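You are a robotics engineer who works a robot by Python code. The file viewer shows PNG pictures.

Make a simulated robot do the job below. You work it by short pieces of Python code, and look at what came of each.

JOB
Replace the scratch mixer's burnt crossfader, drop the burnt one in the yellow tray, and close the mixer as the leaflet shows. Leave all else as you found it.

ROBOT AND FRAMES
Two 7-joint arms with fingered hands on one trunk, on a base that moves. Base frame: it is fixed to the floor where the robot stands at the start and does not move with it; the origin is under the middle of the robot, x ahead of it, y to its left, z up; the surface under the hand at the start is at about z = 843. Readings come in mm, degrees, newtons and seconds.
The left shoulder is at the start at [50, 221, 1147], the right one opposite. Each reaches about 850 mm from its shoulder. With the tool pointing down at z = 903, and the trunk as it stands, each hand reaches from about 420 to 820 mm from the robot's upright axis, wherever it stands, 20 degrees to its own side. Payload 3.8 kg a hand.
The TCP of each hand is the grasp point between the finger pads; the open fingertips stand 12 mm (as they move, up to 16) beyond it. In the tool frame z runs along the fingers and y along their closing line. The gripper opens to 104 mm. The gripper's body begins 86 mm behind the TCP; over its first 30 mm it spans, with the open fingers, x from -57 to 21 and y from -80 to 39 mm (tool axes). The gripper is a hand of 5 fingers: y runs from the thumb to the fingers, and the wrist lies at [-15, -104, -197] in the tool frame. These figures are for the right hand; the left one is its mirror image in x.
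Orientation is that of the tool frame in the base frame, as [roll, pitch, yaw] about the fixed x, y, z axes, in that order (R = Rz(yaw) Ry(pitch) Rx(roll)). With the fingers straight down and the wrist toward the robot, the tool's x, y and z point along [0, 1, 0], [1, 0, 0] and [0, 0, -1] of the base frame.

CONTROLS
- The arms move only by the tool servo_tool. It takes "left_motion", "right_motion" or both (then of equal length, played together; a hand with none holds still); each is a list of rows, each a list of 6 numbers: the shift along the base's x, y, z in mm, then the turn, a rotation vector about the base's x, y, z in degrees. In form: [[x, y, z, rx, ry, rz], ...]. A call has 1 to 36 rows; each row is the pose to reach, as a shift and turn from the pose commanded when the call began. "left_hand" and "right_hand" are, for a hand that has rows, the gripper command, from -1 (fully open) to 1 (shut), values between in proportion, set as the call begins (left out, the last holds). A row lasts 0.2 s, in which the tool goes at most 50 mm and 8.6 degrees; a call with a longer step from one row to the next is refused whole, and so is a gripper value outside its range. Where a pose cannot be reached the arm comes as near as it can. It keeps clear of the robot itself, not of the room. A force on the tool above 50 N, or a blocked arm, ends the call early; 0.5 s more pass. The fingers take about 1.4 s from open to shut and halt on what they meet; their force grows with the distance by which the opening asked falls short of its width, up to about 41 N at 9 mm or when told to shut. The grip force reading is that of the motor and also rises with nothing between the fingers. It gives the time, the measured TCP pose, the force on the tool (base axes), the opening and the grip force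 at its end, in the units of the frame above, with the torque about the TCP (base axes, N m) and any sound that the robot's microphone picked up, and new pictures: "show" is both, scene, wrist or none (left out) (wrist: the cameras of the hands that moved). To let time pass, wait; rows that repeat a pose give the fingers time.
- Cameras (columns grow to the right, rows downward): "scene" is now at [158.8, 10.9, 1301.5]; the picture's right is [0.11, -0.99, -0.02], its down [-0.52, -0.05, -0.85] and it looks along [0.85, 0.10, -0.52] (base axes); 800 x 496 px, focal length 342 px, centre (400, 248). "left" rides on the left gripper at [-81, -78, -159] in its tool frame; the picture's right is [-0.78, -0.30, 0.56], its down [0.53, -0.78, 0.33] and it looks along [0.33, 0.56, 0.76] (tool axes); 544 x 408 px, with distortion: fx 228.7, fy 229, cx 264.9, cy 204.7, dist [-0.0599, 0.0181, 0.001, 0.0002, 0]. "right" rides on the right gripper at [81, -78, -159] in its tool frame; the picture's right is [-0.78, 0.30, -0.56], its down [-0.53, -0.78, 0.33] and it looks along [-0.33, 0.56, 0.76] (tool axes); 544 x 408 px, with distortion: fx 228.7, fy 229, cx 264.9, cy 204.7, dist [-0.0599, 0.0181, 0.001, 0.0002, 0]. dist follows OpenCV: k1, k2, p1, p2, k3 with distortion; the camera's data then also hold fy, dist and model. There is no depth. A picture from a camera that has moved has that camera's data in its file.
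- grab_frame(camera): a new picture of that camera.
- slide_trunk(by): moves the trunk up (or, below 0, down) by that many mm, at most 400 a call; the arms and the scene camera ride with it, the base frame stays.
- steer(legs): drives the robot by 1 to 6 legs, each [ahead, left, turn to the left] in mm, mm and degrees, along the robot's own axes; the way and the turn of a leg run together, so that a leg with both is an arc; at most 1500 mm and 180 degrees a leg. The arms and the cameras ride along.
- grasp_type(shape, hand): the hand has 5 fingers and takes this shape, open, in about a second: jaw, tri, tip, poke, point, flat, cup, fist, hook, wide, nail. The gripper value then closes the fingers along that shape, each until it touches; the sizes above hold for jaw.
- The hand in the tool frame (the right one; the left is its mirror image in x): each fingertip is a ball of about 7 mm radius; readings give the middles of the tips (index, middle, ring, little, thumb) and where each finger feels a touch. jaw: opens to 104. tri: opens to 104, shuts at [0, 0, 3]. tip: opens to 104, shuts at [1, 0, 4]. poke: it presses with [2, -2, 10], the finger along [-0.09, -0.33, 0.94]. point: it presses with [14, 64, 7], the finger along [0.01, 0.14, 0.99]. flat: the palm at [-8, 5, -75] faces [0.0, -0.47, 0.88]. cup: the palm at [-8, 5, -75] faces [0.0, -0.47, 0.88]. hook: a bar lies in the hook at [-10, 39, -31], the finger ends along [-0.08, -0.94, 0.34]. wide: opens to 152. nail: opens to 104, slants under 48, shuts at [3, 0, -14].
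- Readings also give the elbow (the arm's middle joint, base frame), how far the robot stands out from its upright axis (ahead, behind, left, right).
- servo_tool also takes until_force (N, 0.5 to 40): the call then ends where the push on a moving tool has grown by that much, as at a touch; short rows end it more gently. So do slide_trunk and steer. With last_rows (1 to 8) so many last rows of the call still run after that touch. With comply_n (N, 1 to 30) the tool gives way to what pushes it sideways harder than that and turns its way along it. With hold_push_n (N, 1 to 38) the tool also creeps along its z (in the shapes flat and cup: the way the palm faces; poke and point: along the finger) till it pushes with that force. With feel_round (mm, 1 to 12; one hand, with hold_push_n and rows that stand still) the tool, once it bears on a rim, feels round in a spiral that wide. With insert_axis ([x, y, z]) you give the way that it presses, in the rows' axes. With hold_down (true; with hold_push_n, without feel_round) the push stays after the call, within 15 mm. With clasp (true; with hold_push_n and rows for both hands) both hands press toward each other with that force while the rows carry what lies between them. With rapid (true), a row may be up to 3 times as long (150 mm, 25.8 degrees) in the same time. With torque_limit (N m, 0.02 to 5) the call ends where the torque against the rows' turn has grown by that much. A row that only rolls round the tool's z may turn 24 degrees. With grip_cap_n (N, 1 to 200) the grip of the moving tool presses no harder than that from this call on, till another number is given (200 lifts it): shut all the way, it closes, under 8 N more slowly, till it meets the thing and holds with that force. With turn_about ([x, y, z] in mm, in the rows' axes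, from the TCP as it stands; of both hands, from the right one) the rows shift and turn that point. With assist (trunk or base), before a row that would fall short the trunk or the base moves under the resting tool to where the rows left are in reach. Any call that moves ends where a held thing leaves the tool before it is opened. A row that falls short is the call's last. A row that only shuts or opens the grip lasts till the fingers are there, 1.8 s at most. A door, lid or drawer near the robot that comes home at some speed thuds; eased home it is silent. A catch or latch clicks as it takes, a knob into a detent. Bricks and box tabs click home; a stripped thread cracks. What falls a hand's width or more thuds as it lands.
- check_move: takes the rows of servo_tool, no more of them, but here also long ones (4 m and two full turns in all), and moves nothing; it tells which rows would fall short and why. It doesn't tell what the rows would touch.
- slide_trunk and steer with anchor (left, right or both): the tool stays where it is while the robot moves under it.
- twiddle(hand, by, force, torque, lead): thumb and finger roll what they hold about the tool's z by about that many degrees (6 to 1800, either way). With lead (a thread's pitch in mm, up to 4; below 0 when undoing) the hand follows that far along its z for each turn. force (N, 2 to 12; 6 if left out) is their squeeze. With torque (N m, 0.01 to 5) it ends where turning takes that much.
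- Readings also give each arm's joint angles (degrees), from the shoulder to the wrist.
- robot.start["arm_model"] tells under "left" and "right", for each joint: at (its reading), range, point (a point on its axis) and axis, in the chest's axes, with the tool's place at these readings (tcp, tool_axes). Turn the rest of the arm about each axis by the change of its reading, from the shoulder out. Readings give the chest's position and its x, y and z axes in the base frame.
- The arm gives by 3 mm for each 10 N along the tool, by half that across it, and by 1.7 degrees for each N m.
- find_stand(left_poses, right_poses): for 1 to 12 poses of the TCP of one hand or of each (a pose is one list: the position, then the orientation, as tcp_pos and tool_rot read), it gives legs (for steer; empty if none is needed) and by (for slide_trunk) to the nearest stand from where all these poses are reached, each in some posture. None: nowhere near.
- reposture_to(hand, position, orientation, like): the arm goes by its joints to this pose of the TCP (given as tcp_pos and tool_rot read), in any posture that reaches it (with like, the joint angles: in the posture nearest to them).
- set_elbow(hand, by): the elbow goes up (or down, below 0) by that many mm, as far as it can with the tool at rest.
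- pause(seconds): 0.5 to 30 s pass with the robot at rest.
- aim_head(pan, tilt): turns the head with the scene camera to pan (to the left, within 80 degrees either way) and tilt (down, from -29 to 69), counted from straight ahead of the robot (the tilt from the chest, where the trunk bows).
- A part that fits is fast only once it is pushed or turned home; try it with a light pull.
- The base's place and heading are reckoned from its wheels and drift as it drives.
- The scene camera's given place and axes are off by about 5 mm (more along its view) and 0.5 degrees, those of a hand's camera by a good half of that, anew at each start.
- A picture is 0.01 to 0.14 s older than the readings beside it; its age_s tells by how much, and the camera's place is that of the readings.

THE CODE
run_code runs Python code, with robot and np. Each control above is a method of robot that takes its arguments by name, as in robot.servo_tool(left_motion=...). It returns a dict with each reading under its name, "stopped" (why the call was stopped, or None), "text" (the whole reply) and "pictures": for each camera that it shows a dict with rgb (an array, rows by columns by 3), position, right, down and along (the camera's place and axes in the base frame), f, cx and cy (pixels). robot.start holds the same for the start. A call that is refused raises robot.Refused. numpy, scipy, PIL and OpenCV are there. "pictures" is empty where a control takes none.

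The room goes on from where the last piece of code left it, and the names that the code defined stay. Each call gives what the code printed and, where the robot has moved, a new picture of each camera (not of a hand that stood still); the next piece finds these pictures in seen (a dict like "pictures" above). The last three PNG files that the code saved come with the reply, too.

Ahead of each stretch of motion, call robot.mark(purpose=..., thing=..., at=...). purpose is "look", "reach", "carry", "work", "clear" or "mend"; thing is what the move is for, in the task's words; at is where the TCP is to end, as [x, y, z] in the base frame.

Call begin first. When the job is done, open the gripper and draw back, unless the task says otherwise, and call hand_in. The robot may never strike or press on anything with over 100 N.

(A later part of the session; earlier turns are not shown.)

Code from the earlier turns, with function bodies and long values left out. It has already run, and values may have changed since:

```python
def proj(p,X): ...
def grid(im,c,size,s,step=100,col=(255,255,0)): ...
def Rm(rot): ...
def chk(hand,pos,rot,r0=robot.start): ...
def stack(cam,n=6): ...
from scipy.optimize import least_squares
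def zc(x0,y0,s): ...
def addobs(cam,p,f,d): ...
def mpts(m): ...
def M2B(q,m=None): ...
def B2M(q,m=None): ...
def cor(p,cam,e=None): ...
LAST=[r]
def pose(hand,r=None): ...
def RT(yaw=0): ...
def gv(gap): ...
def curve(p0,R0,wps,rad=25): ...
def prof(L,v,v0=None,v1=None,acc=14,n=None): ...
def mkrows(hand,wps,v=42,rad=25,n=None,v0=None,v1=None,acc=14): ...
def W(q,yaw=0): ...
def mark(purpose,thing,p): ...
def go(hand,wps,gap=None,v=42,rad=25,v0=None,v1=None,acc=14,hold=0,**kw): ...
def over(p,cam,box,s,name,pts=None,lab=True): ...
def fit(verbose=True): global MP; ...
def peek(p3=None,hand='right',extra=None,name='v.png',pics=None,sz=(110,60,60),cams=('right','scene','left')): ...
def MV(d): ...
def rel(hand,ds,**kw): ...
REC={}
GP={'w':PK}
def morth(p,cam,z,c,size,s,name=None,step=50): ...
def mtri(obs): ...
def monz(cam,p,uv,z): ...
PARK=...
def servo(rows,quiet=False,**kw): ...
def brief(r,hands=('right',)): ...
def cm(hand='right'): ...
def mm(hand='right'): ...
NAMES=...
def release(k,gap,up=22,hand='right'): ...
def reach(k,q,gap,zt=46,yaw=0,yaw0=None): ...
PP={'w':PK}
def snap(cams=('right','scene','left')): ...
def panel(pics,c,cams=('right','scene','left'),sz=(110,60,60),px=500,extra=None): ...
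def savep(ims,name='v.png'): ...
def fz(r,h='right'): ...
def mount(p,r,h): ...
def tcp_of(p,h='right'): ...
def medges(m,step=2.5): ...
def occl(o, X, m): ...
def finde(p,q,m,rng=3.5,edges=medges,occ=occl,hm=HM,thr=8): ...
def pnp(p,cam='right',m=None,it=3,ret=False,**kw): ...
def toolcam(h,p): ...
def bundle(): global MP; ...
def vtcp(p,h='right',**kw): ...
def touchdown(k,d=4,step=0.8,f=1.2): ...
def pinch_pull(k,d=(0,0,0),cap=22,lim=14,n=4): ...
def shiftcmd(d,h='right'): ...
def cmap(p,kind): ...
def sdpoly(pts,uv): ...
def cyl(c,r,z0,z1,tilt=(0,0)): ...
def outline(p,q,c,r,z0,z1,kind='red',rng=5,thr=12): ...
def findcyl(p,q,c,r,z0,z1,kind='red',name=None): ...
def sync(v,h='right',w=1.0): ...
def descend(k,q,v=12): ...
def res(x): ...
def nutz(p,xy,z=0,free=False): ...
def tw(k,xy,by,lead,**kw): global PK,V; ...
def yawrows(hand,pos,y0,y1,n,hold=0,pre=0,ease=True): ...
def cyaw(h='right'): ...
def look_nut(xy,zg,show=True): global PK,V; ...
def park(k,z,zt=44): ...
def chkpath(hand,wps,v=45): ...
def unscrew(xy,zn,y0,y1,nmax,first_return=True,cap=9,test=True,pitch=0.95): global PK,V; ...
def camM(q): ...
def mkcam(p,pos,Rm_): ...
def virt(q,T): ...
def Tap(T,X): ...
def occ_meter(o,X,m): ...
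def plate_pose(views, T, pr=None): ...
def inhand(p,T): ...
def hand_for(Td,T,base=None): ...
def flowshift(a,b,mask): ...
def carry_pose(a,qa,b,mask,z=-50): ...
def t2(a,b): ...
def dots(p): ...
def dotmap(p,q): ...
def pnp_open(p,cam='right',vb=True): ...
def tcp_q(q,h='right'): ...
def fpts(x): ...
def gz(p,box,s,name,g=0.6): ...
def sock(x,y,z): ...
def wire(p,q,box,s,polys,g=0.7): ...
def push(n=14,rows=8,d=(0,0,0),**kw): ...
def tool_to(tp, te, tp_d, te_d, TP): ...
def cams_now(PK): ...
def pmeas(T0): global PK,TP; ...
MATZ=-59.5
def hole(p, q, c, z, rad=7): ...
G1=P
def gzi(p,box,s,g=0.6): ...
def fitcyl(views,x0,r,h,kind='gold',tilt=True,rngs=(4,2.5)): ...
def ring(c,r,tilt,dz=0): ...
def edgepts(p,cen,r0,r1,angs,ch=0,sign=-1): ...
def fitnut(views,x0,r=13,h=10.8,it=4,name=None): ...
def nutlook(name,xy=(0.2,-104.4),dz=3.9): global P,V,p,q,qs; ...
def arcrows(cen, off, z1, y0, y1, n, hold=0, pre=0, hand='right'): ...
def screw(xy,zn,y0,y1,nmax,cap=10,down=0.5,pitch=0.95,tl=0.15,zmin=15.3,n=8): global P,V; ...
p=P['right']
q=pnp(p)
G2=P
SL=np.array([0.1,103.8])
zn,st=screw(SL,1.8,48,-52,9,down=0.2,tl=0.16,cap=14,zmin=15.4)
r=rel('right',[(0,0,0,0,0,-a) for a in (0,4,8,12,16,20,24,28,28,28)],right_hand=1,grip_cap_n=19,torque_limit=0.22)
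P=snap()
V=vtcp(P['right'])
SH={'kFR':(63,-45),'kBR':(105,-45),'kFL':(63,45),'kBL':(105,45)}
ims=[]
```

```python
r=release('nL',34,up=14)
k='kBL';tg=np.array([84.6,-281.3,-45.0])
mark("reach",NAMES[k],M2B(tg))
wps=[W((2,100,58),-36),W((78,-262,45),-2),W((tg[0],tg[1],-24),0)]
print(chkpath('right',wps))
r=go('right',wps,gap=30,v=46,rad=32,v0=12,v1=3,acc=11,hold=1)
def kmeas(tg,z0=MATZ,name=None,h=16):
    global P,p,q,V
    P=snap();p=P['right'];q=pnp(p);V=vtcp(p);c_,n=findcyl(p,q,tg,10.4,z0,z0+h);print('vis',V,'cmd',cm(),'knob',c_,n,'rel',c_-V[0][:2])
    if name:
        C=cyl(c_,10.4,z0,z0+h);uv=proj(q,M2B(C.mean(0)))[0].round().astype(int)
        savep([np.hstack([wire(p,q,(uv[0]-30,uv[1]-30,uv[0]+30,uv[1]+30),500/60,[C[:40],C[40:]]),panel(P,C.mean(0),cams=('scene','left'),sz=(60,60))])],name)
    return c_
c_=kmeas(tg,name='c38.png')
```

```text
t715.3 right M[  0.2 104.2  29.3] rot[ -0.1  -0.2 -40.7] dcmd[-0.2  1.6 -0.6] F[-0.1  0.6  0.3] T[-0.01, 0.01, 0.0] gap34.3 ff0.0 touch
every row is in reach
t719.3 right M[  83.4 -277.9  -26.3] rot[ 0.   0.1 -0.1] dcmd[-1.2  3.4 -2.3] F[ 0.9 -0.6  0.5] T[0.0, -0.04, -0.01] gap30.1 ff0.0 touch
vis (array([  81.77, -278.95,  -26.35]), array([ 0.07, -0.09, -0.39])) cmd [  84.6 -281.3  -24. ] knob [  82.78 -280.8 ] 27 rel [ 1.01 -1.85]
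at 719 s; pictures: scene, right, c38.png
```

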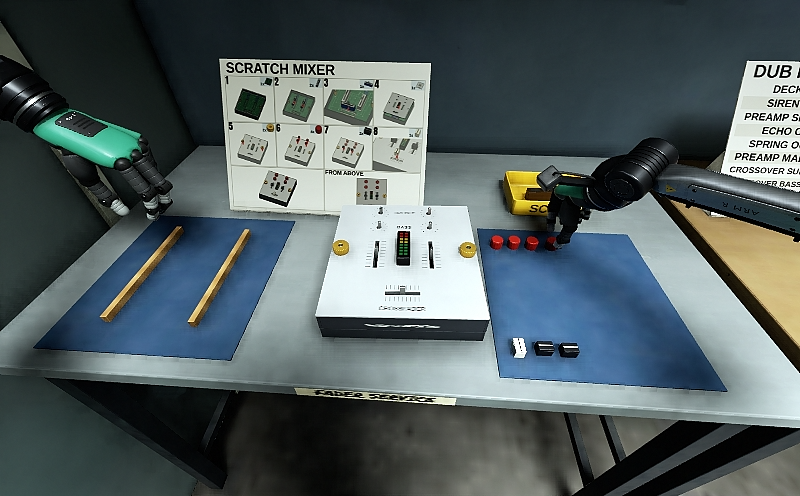

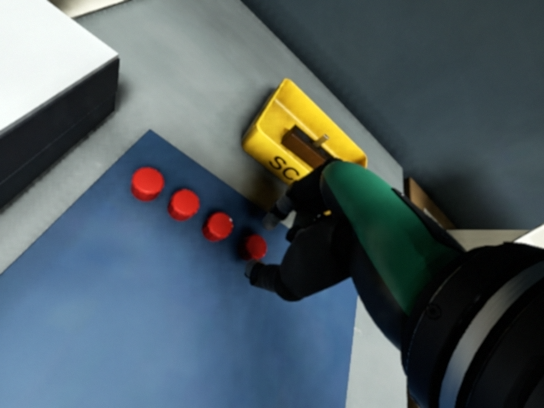

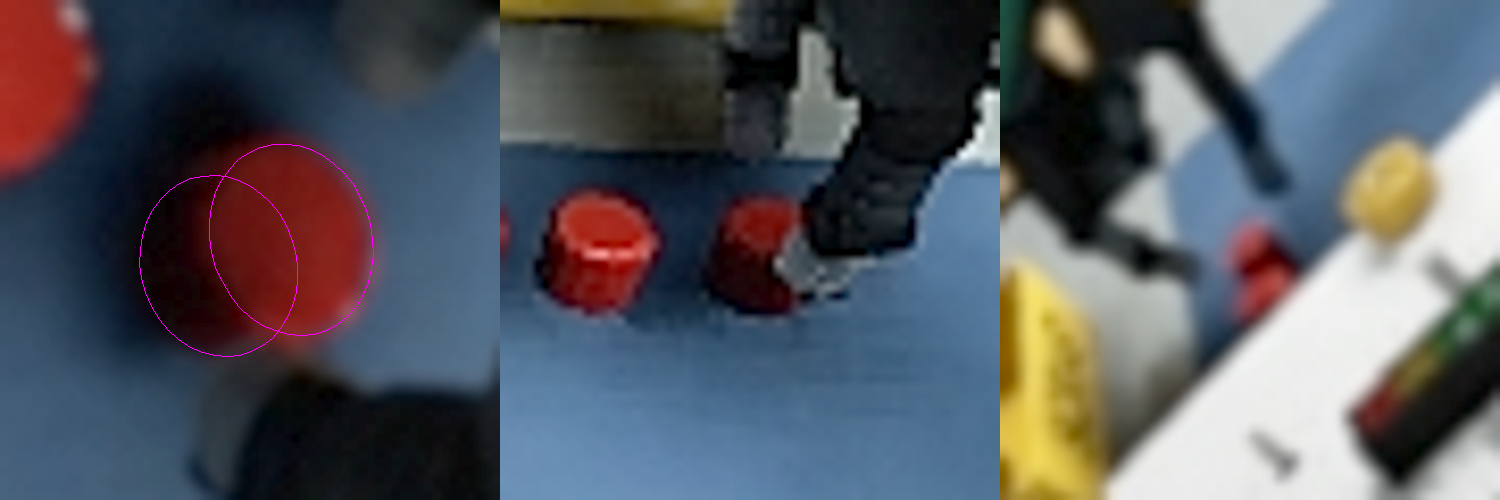

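```python
def kgrab(c_,z=-45.0,off=(0,0.6),cap=16,name=None):
    sync(V[0]);tg=np.r_[c_-np.array(off),z];mark("reach",NAMES[k],M2B(tg));c=cm()
    r=go('right',[W(np.r_[tg[:2],c[2]-6]),W(tg)],v=10,rad=4,v0=5,v1=2,acc=5,until_force=3)
    if r['stopped']: return r
    r=rel('right',[(0,0,0)]*2,right_hand=1,grip_cap_n=cap);print(r['right_fingertips'])
    return kmeas(c_,name=name)
kgrab(c_,name='c39.png')
```

```text
t720.5 right M[  84.2 -279.   -43.1] rot[ 0.   0.1 -0.1] dcmd[1.4 2.4 1.9] F[-0.5  0.5  0.5] T[0.01, 0.02, -0.02] gap30.1 ff0.1 touch
t721.8 right M[  84.1 -279.1  -43. ] rot[ 0.   0.1 -0.1] dcmd[1.3 2.3 2. ] Fm[-0.  0. -0.] T[0.02, 0.01, 0.02] gap18.4 ff15.9 touch[[0.3, 10.7, 2.7], None, None, None, [0.0, -10.9, 2.5]]
[[-0.2, 14.6, 3.4], [-8.6, -4.3, -51.5], [-24.7, -7.5, -58.9], [-35.8, -7.5, -65.9], [-0.7, -15.2, 3.2]]
vis (array([  83.89, -280.13,  -44.43]), array([ 0.06, -0.09, -0.38])) cmd [  82.78 -281.4   -45.  ] knob [  84.86 -281.34] 25 rel [ 0.97 -1.21]
at 722 s; pictures: scene, right, c39.png
```

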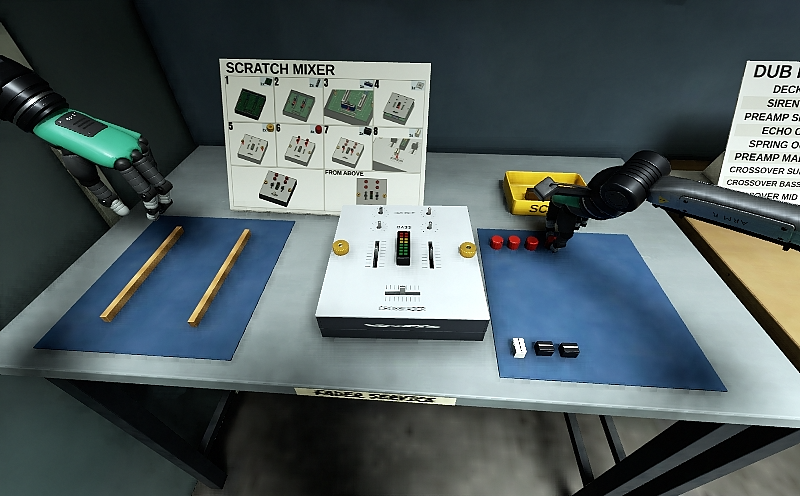

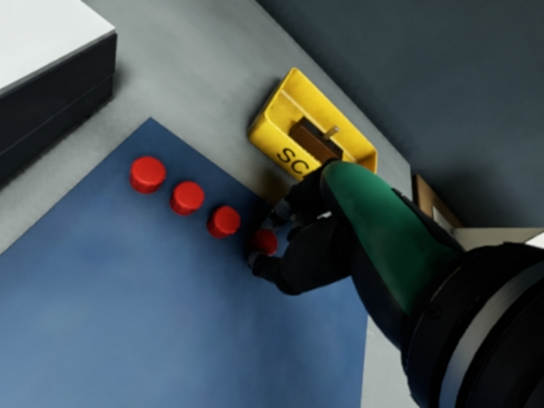

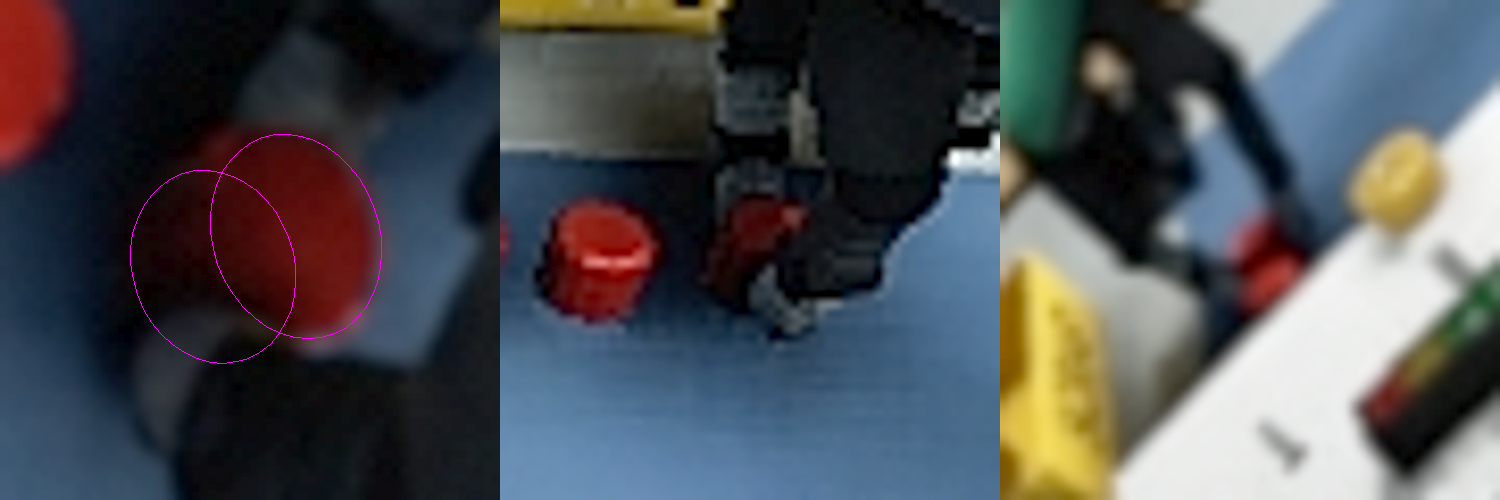

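```python
def kcarry(zh=32.5,zt=48,off=(0,0)):
    c=cm();x,y=SH[k];mark("carry",NAMES[k],M2B((x,y,17)))
    wps=[W((c[0],c[1]+2,zt-6)),W((x-off[0],y-off[1]-4,zt+2)),W((x-off[0],y-off[1],zh))]
    r=go('right',wps,v=44,rad=24,v0=7,v1=3,acc=11,hold=1);print(r['right_fingertips']);return r
dzk=V[0][2]-MATZ
kcarry()
def kheld(name):
    global P,p,q,V
    P=snap();p=P['right'];V=vtcp(p);return kmeas(V[0],z0=V[0][2]-dzk,name=name)
c_=kheld('c40.png');print(dzk)
```

```text
t725.0 right M[109.2  47.6  33.8] rot[ 0.   0.1 -0.1] dcmd[4.2 2.6 1.3] F[ 0.9 -0.4 -0.1] T[-0.05, 0.0, 0.01] gap16.7 ff16.2 touch[[0.9, 12.4, 3.9], None, None, None, [0.7, -9.4, 2.0]]
[[0.9, 15.4, 4.1], [-7.5, -3.2, -57.5], [-25.5, -4.3, -66.7], [-37.2, -5.9, -70.6], [-0.7, -15.2, 3.2]]
vis (array([109.  ,  44.36,  33.63]), array([-0.07, -0.03, -0.63])) cmd [105.   45.   32.5] knob [109.79  44.75] 35 rel [0.79 0.39]
15.073055774179814
at 725 s; pictures: scene, right, c40.png
```

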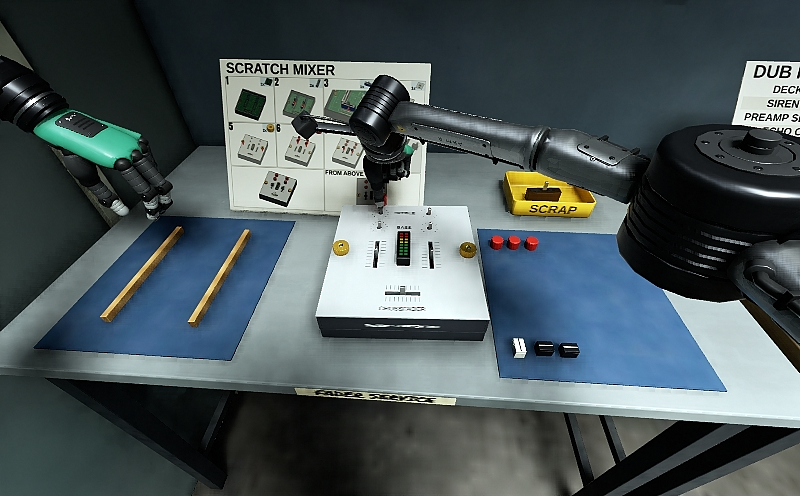

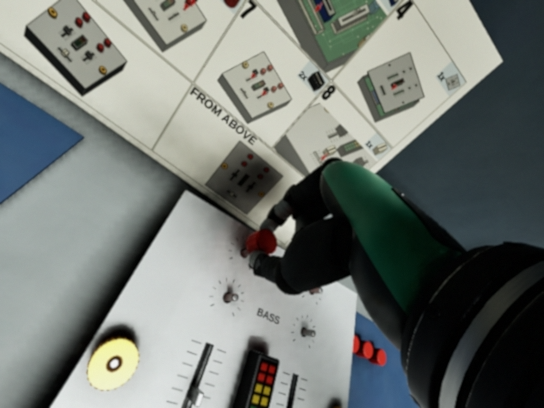

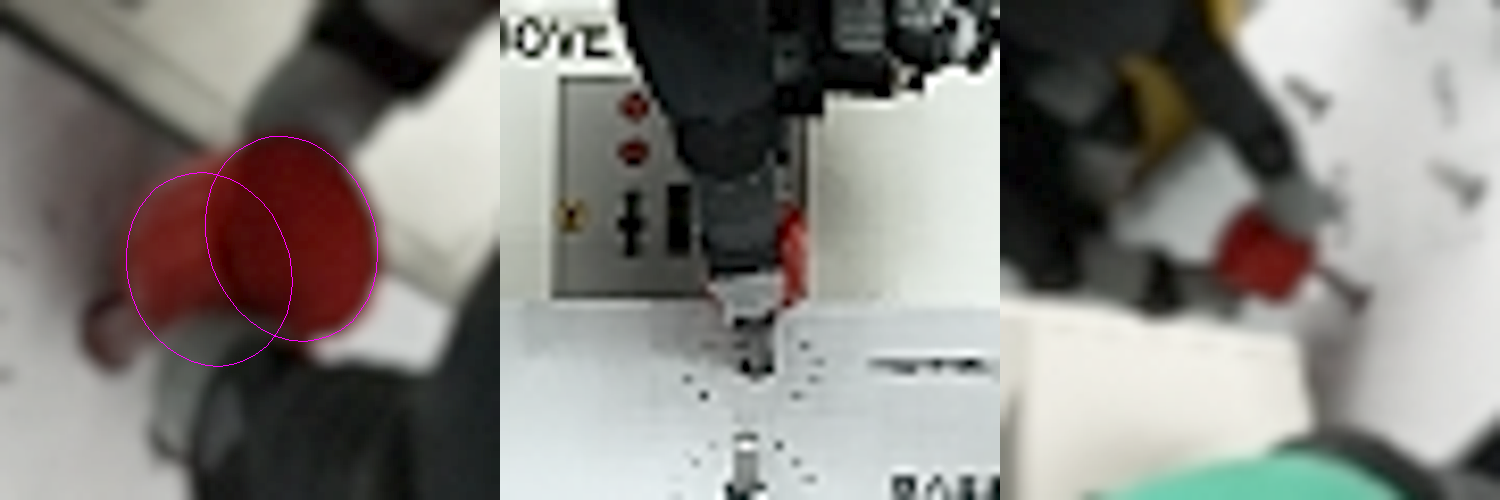

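```python
def kdown(d,f=4,zend=16.0):
    z0=V[0][2];zs=[z0-0.8,z0-2]+[z for z in (29.5,28,26.8,25.5,24,22,20,18.5,17.2,zend) if z<z0-2.8]
    rows=[(d[0]*min(1,(i+1)/1.6),d[1]*min(1,(i+1)/1.6),z-z0) for i,z in enumerate(zs)]
    return rel('right',rows,until_force=f)
r=kdown((-4.4,0.0))
c_=kheld('c41.png')
```

```text
t727.8 right M[104.1  46.8  17.5] rot[ 0.   0.  -0.1] dcmd[3.5 1.8 2.6] F[ 1.7 -0.4  0.6] T[-0.04, -0.02, -0.01] gap16.7 ff15.9 touch[[0.7, 11.8, 4.3], None, None, None, [0.2, -10.7, 2.2]]
vis (array([104.33,  43.75,  18.48]), array([-0.03, -0.22, -0.63])) cmd [100.6   45.    14.87] knob [105.47  44.11] 27 rel [1.14 0.36]
at 728 s; pictures: scene, right, c41.png
```

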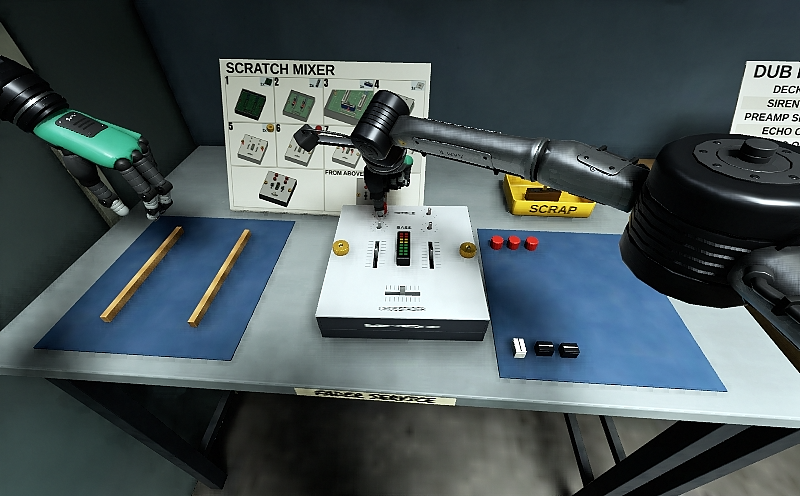

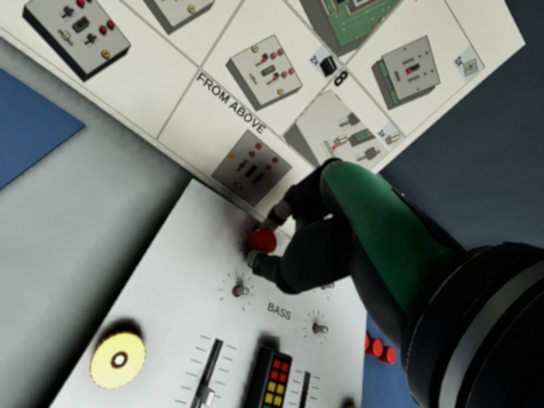

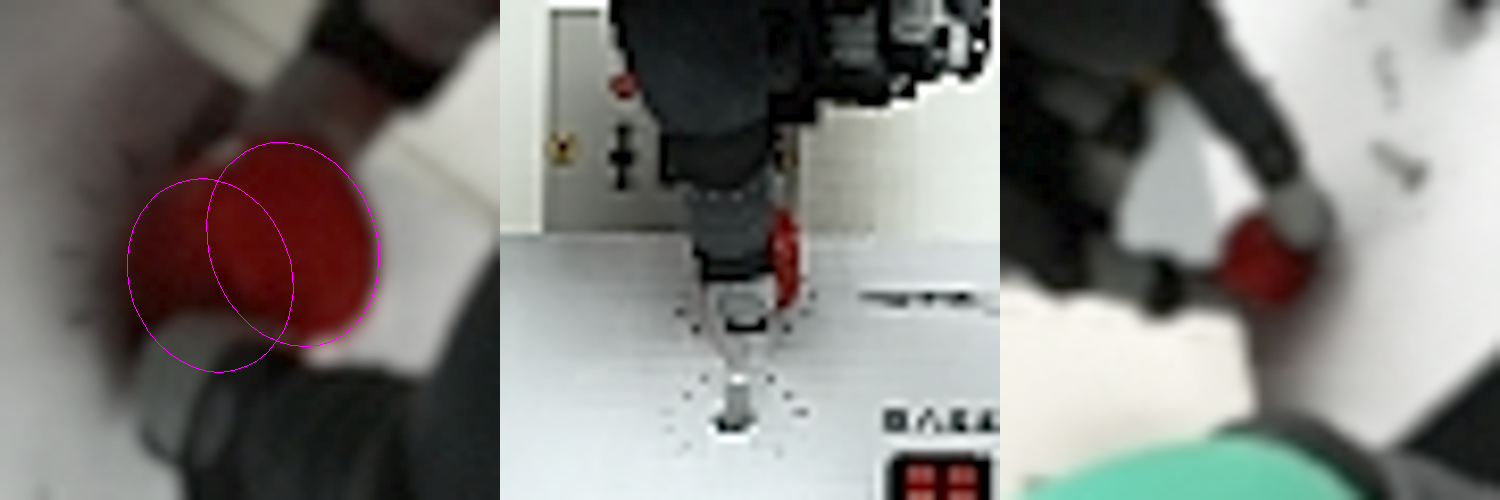

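```python
mark("work",NAMES[k],M2B((*SH[k],16)))
r=rel('right',[(0.4,0.4,-z) for z in (1,2,3,4,5,6,7,8,9)],until_force=14,right_hand=1,grip_cap_n=18)
def kheight(xy=None):
    global P,p,q,V
    P=snap();p=P['right'];q=pnp(p);V=vtcp(p);xy=np.array(SH[k] if xy is None else xy,float);x=np.array([*xy,0.])
    for rng in (4,2.5):
        o=outline(p,q,x[:2],10.4,2.5+x[2],18.4+x[2],'red',rng)
        def rs(x):
            d=sdpoly(o,proj(q,M2B(cyl(x[:2],10.4,2.5+x[2],18.4+x[2]))));return np.r_[np.sign(d)*np.sqrt(np.log1p((d/0.5)**2)),(x[:2]-xy)/0.15]
        s=least_squares(rs,x);x=s.x
    print('vis',V[0],'cmd',cm(),'knob xy,rise',x,int((abs(s.fun)<0.9).sum()));return x
kheight();savep([panel(P,(*SH[k],10))],'c42.png')
```

```text
t729.8 right M[104.   48.1  14.3] rot[ 0.2 -0.5  0.1] dcmd[3.  2.7 8.4] F[ 1.6 -1.9 10.5] T[0.02, 0.03, 0.1] gap17.2 ff17.5 touch[[0.2, 12.0, 5.1], None, None, None, [-0.4, -9.2, 2.5]]
   | heard: snap
vis [104.65  45.55  14.74] cmd [101.    45.4    5.87] knob xy,rise [104.8   44.82   0.51] 20
at 730 s; pictures: scene, right, c42.png
```

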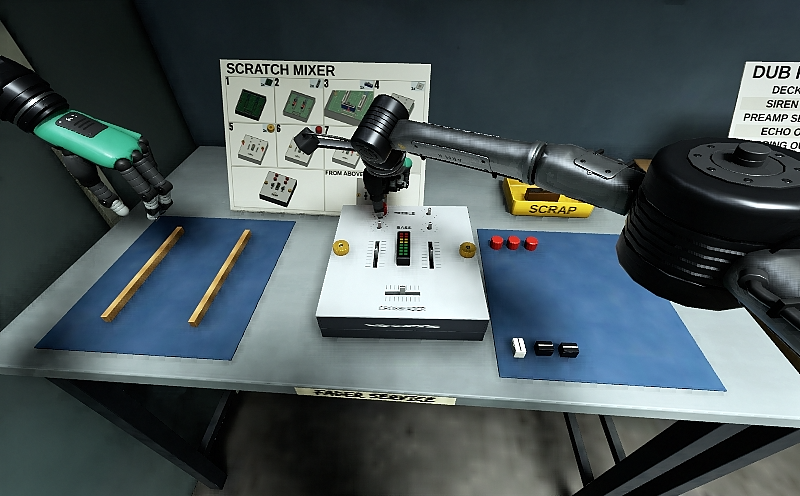

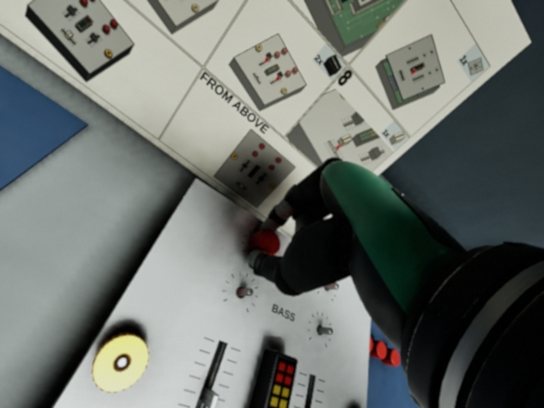

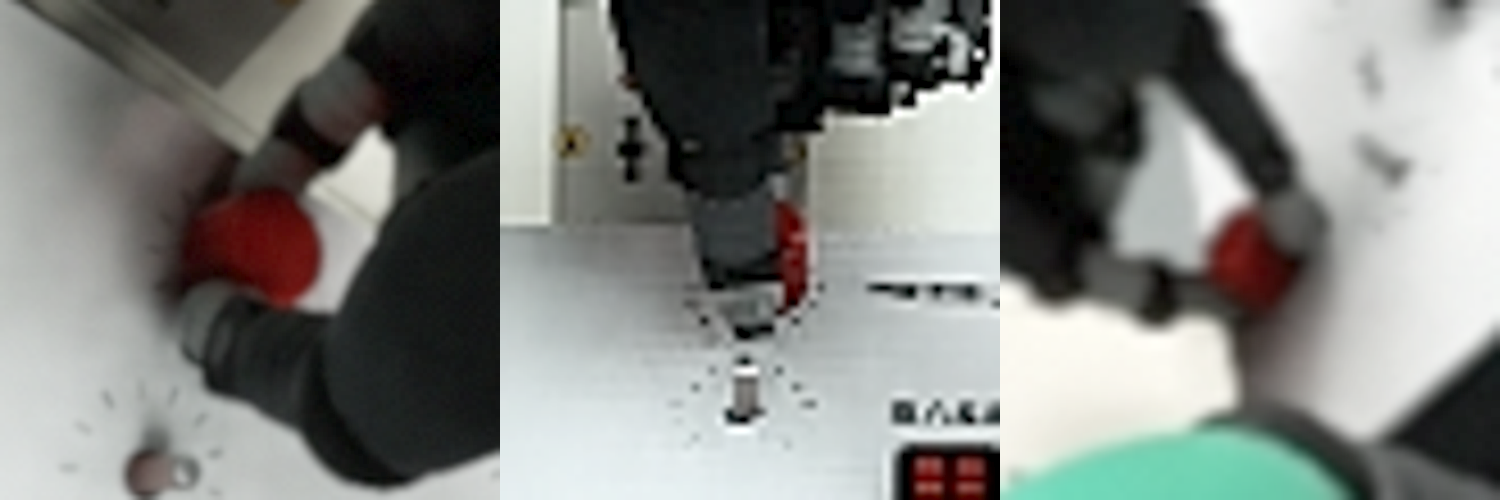

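```python
r=rel('right',[(0,0,z) for z in (2.5,5,6.8,7.8,7.8,7.8)])
kheight()
```

```text
t731.1 right M[104.1  47.7  16.1] rot[-0.1  0.1 -0.1] dcmd[3.1 2.3 2.4] Fm[-0.5 -2.2 -1.9] T[-0.03, 0.01, 0.01] gap16.9 ff17.6 touch[[0.6, 11.2, 4.1], None, None, None, [2.0, -9.7, 1.6]]
vis [105.01  44.71  15.98] cmd [101.    45.4   13.67] knob xy,rise [104.8   44.79   0.73] 30
at 731 s; pictures: scene
```

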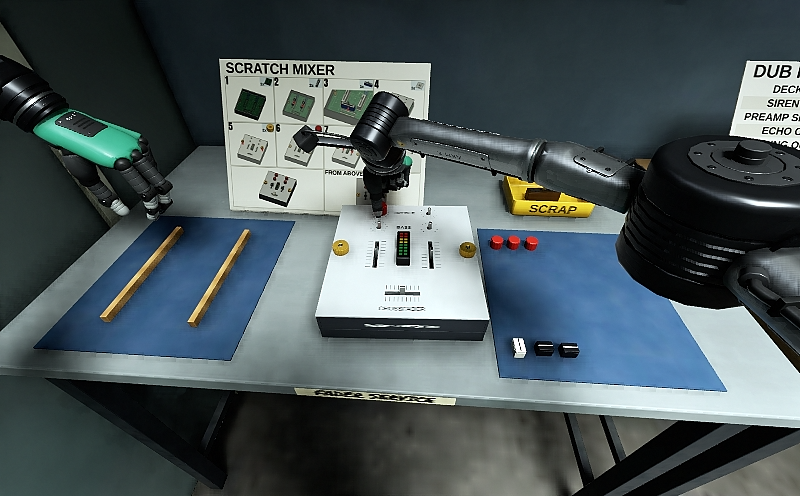

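```python
def knext(kn,tg,gap=30,gprev=28,zt=48,zh=-25):
    global k
    r=release(k,gprev,up=16);sync(cm()+(V[0]-c_hold))
    k=kn;tg=np.array(tg,float);mark("reach",NAMES[k],M2B((tg[0],tg[1],-45)));c=cm()
    wps=[W((c[0],c[1]-2,zt+4)),W((tg[0],tg[1]+4,zt-4)),W((tg[0],tg[1],zh))]
    return go('right',wps,gap=gap,v=46,rad=26,v0=12,v1=3,acc=11,hold=1)
c_hold=cm()+[0,0,-0.6]
knext('kBR',(85.3,-210.3));c_=kmeas((85.3,-210),name='c43.png')
```

```text
t733.3 right M[104.7  48.5  33.7] rot[ 0.   0.  -0.1] dcmd[3.7 3.1 4. ] F[-0.3  0.1  0.1] T[-0.02, 0.02, 0.0] gap28.2 ff0.1 touch
t735.8 right M[  86.8 -207.7  -23.9] rot[ 0.   0.1 -0.1] dcmd[1.5 2.6 1.1] F[ 0.4  0.7 -0.8] T[-0.02, 0.04, -0.02] gap29.3 ff0.1 touch
vis (array([  85.3 , -210.57,  -24.59]), array([-0.16,  0.34, -0.44])) cmd [  85.3 -210.3  -25. ] knob [  84.35 -210.55] 26 rel [-0.95  0.01]
at 736 s; pictures: scene, right, c43.png
```

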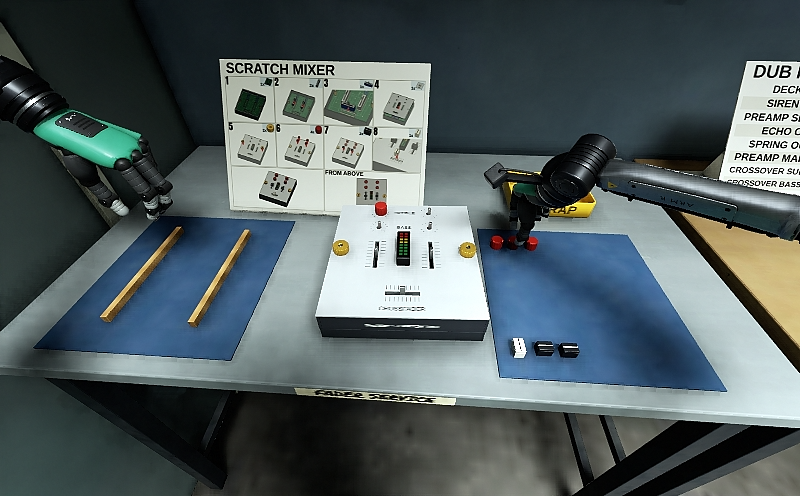

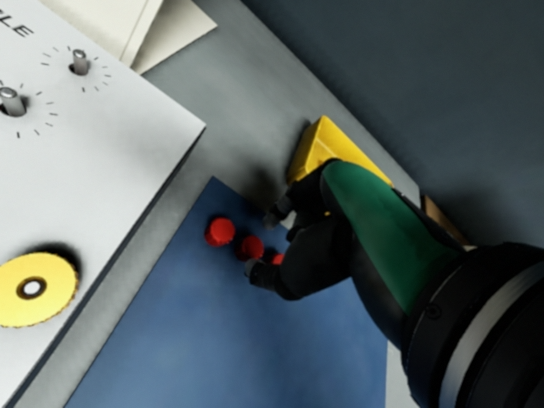

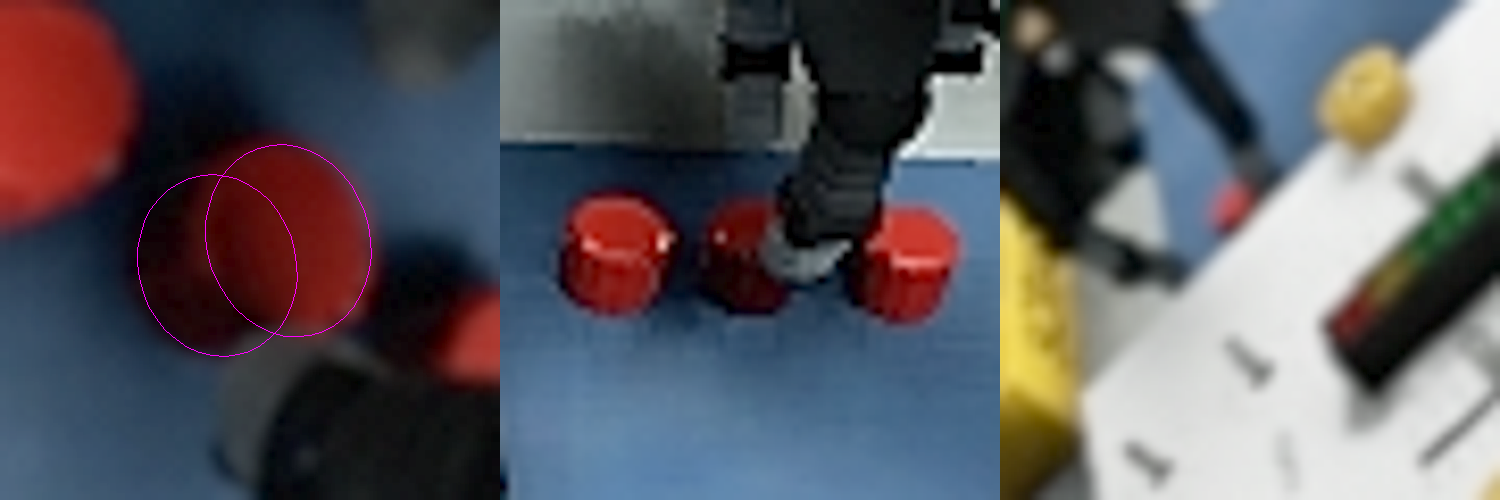

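```python
c_=kgrab(c_,z=-45.4,off=(0,0.0),name='c44.png')
if isinstance(c_,np.ndarray) and 13<LAST[0]['right_finger_gap']<22:
    dzk=V[0][2]-MATZ-0.5;sync(V[0],w=0.7);kcarry();c_=kheld('c45.png');print(dzk)
```

```text
t737.0 right M[  83.5 -207.3  -44.9] rot[ 0.   0.  -0.1] dcmd[-0.9  3.3  0.5] F[ 0.2 -0.4  0.3] T[0.0, 0.01, 0.01] gap29.3 ff0.0 touch
t738.7 right M[  84.3 -208.9  -45.4] rot[ 0.   0.  -0.1] dcmd[-0.1  1.7 -0. ] Fm[ 0.2 -0.1  0.2] T[-0.02, 0.0, 0.01] gap17.4 ff16.0 touch[[0.5, 11.0, 4.2], None, None, None, [0.4, -10.8, 2.9]]
[[0.4, 14.5, 3.9], [-7.5, -3.8, -54.9], [-25.0, -6.7, -62.9], [-35.9, -7.8, -67.9], [-0.1, -15.8, 2.2]]
vis (array([  83.55, -210.33,  -45.93]), array([-0.11, -0.01, -0.4 ])) cmd [  84.35 -210.55  -45.4 ] knob [  84.25 -210.96] 26 rel [ 0.71 -0.63]
t741.2 right M[104.  -41.2  32.2] rot[ 0.   0.  -0.1] dcmd[-1.   3.8 -0.3] F[-1.1 -0.4  0.3] T[0.0, -0.04, -0.05] gap17.0 ff15.7 touch[[0.3, 10.6, 3.7], None, None, None, [0.0, -10.3, 2.9]]
[[0.4, 14.5, 3.9], [-8.0, -3.6, -58.5], [-25.5, -5.5, -64.7], [-37.4, -4.8, -69.6], [-0.1, -15.8, 2.2]]
vis (array([104.84, -43.86,  33.19]), array([-0.18,  0.01, -0.42])) cmd [105.  -45.   32.5] knob [105.16 -42.33] 38 rel [0.31 1.53]
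13.065027535096199
at 741 s; pictures: scene, right, c44.png, c45.png
```

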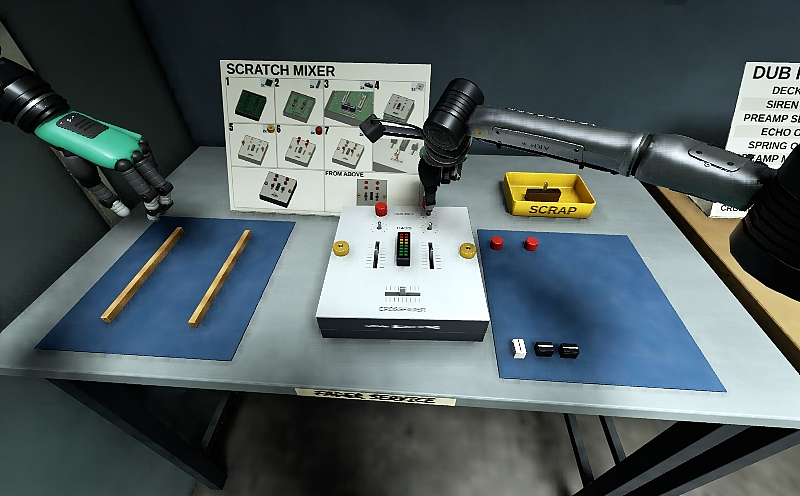

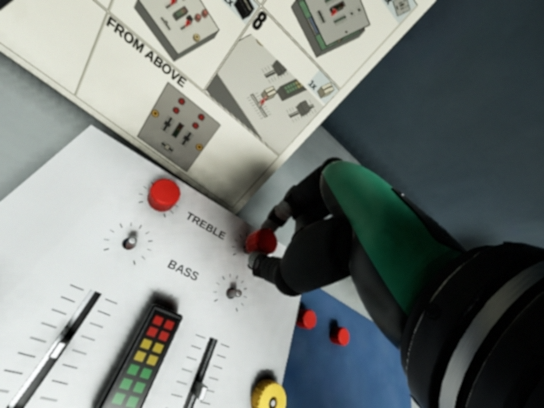

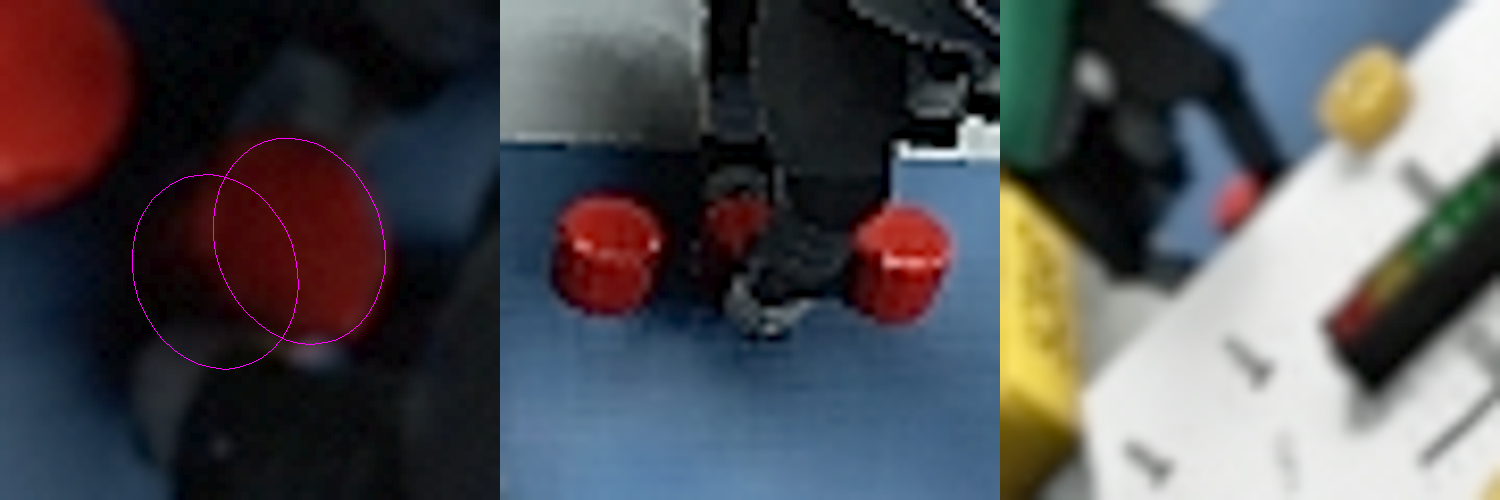

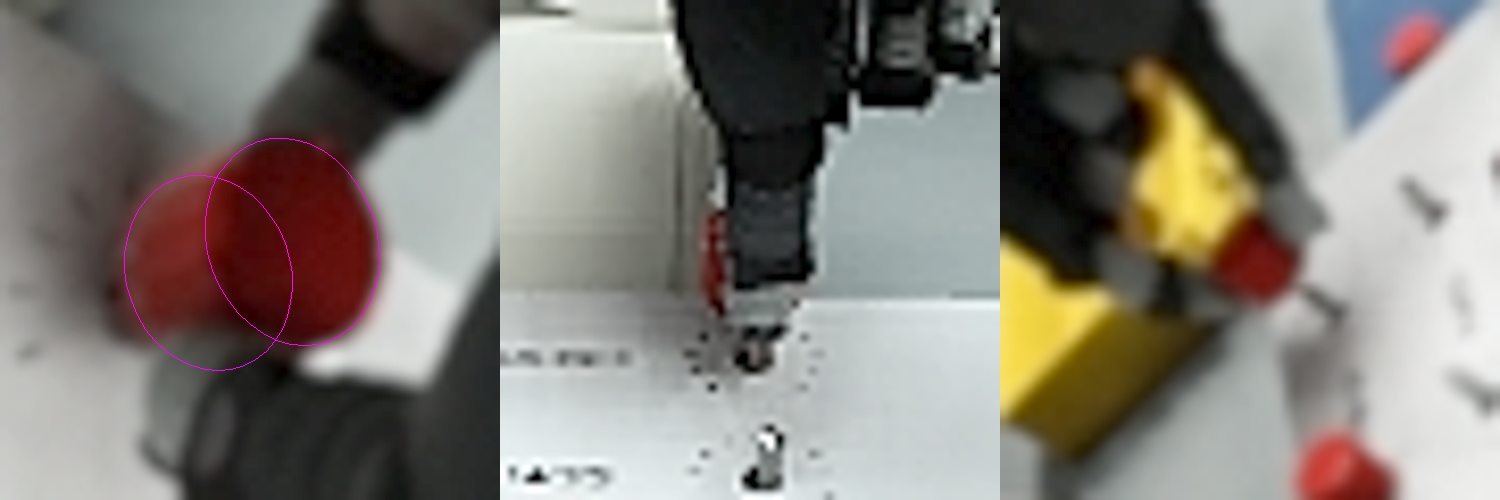

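```python
def kpress(dxy=(0,0)):
    global c_hold
    mark("work",NAMES[k],M2B((*SH[k],16)))
    r=rel('right',[(dxy[0],dxy[1],-z) for z in (1.2,2.4,3.6,4.8,6,7,8)],until_force=13,right_hand=1,grip_cap_n=18)
    return r
def kpull(F,pull=2.2):
    global c_hold
    u=0.58*F+0.75*pull
    r=rel('right',[(0,0,z) for z in (u*.35,u*.68,u*.9,u,u,u)]);kheight();c_hold=cm()+[0,0,-0.6];return r
r=kdown((0,-2.1));c_=kheld('c46.png')
if V[0][2]<20.5:
    r=kpress();kheight()
```

```text
t744.1 right M[103.8 -44.2  15.7] rot[ 0.   0.  -0.1] dcmd[-1.2  2.9  0.4] F[ 0.4 -0.9  2.1] T[-0.01, 0.0, -0.04] gap16.9 ff15.8 touch[[0.5, 11.2, 3.7], None, None, None, [0.4, -11.3, 2.0]]
vis (array([104.56, -46.93,  15.92]), array([-0.16, -0.3 , -0.44])) cmd [105.   -47.1   15.31] knob [105.03 -45.78] 27 rel [0.47 1.15]
t745.7 right M[103.6 -31.   13. ] rot[ 0.6 -0.2  0.9] dcmd[-1.4 16.1  0. ] F[ 3.2  8.2 -1.4] T[0.01, -0.05, 0.05] gap9.9 ff18.0 touch
   | heard: snap
   | stopped in row 6 (right hand): the force on the tool changed by as much as was asked; the commanded pose now lies on the row's line, as far along as the tool got
vis [102.94 -33.08  12.45] cmd [105.   -47.1   12.97] knob xy,rise [104.96 -45.04  -1.23] 8
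at 746 s; pictures: scene, right, c46.png
```

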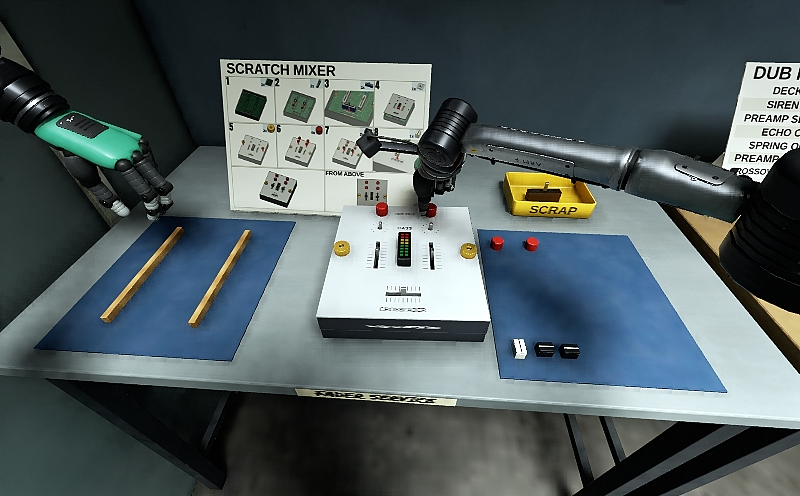

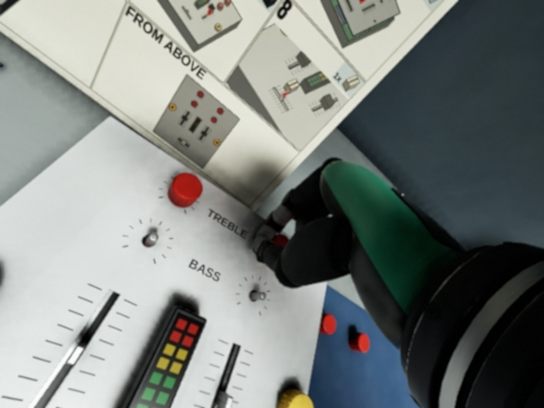

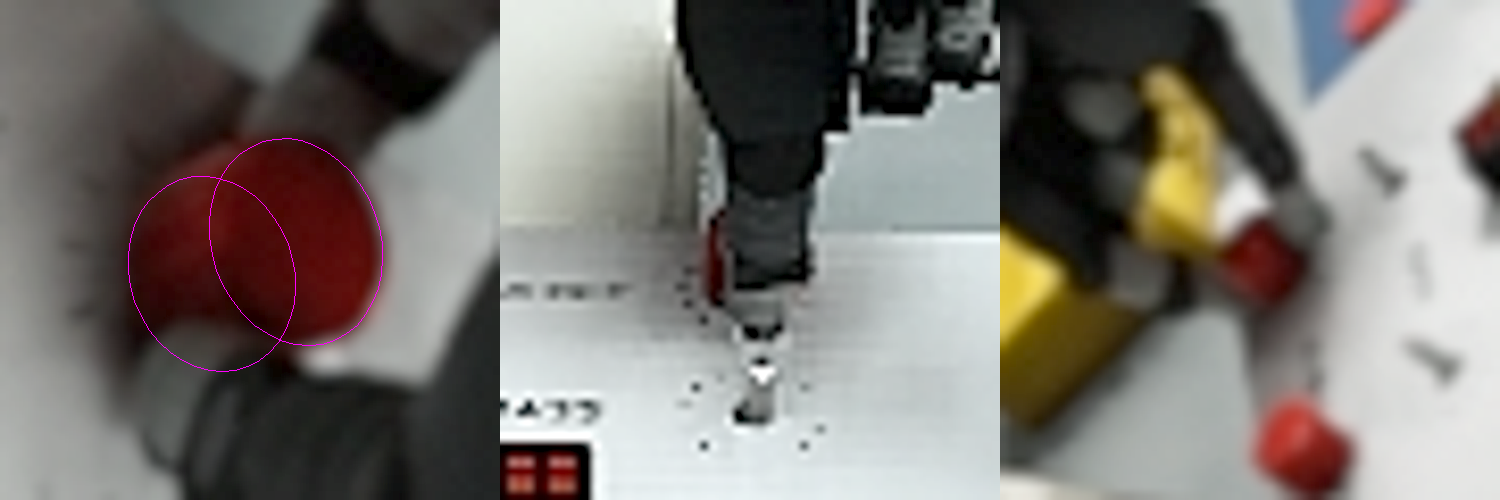

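```python
savep([panel(P,(*SH[k],10))],'c47.png')
print(LAST[0]['right_fingertips'])
mark("mend",NAMES[k],M2B((104,-35,36)))
r=rel('right',[(0,5,1),(0,9,3),(0,10,6),(0,10,12),(0,10,19),(0,10,24)],right_hand=gv(28))
kheight();sync(V[0])
print('other',end=' ');kheight((105,45))
qs=pnp(P['scene'],'scene',ret=True);print(qs[1])
savep([panel(P,(*SH[k],10))],'c48.png')
```

```text
[[1.5, 5.9, 1.5], [-7.7, -3.1, -59.3], [-24.8, -3.9, -65.7], [-38.3, -4.8, -71.2], [2.5, -2.3, -0.9]]
t748.0 right M[102.5 -24.7  35.2] rot[0.5 0.1 0.5] dcmd[-2.5 12.4 -1.8] F[-0.4 -0.4  0.7] T[-0.01, -0.01, 0.02] gap26.9 ff0.0 touch
vis [102.97 -27.38  36.07] cmd [105.   -37.1   36.97] knob xy,rise [104.77 -45.24   0.5 ] 20
other vis [102.98 -27.38  36.07] cmd [102.97 -27.38  36.07] knob xy,rise [104.91  44.29   0.78] 47
[-0.09 -0.32  0.12  0.01  0.07  0.01]
at 748 s; pictures: scene, right, c47.png, c48.png
```

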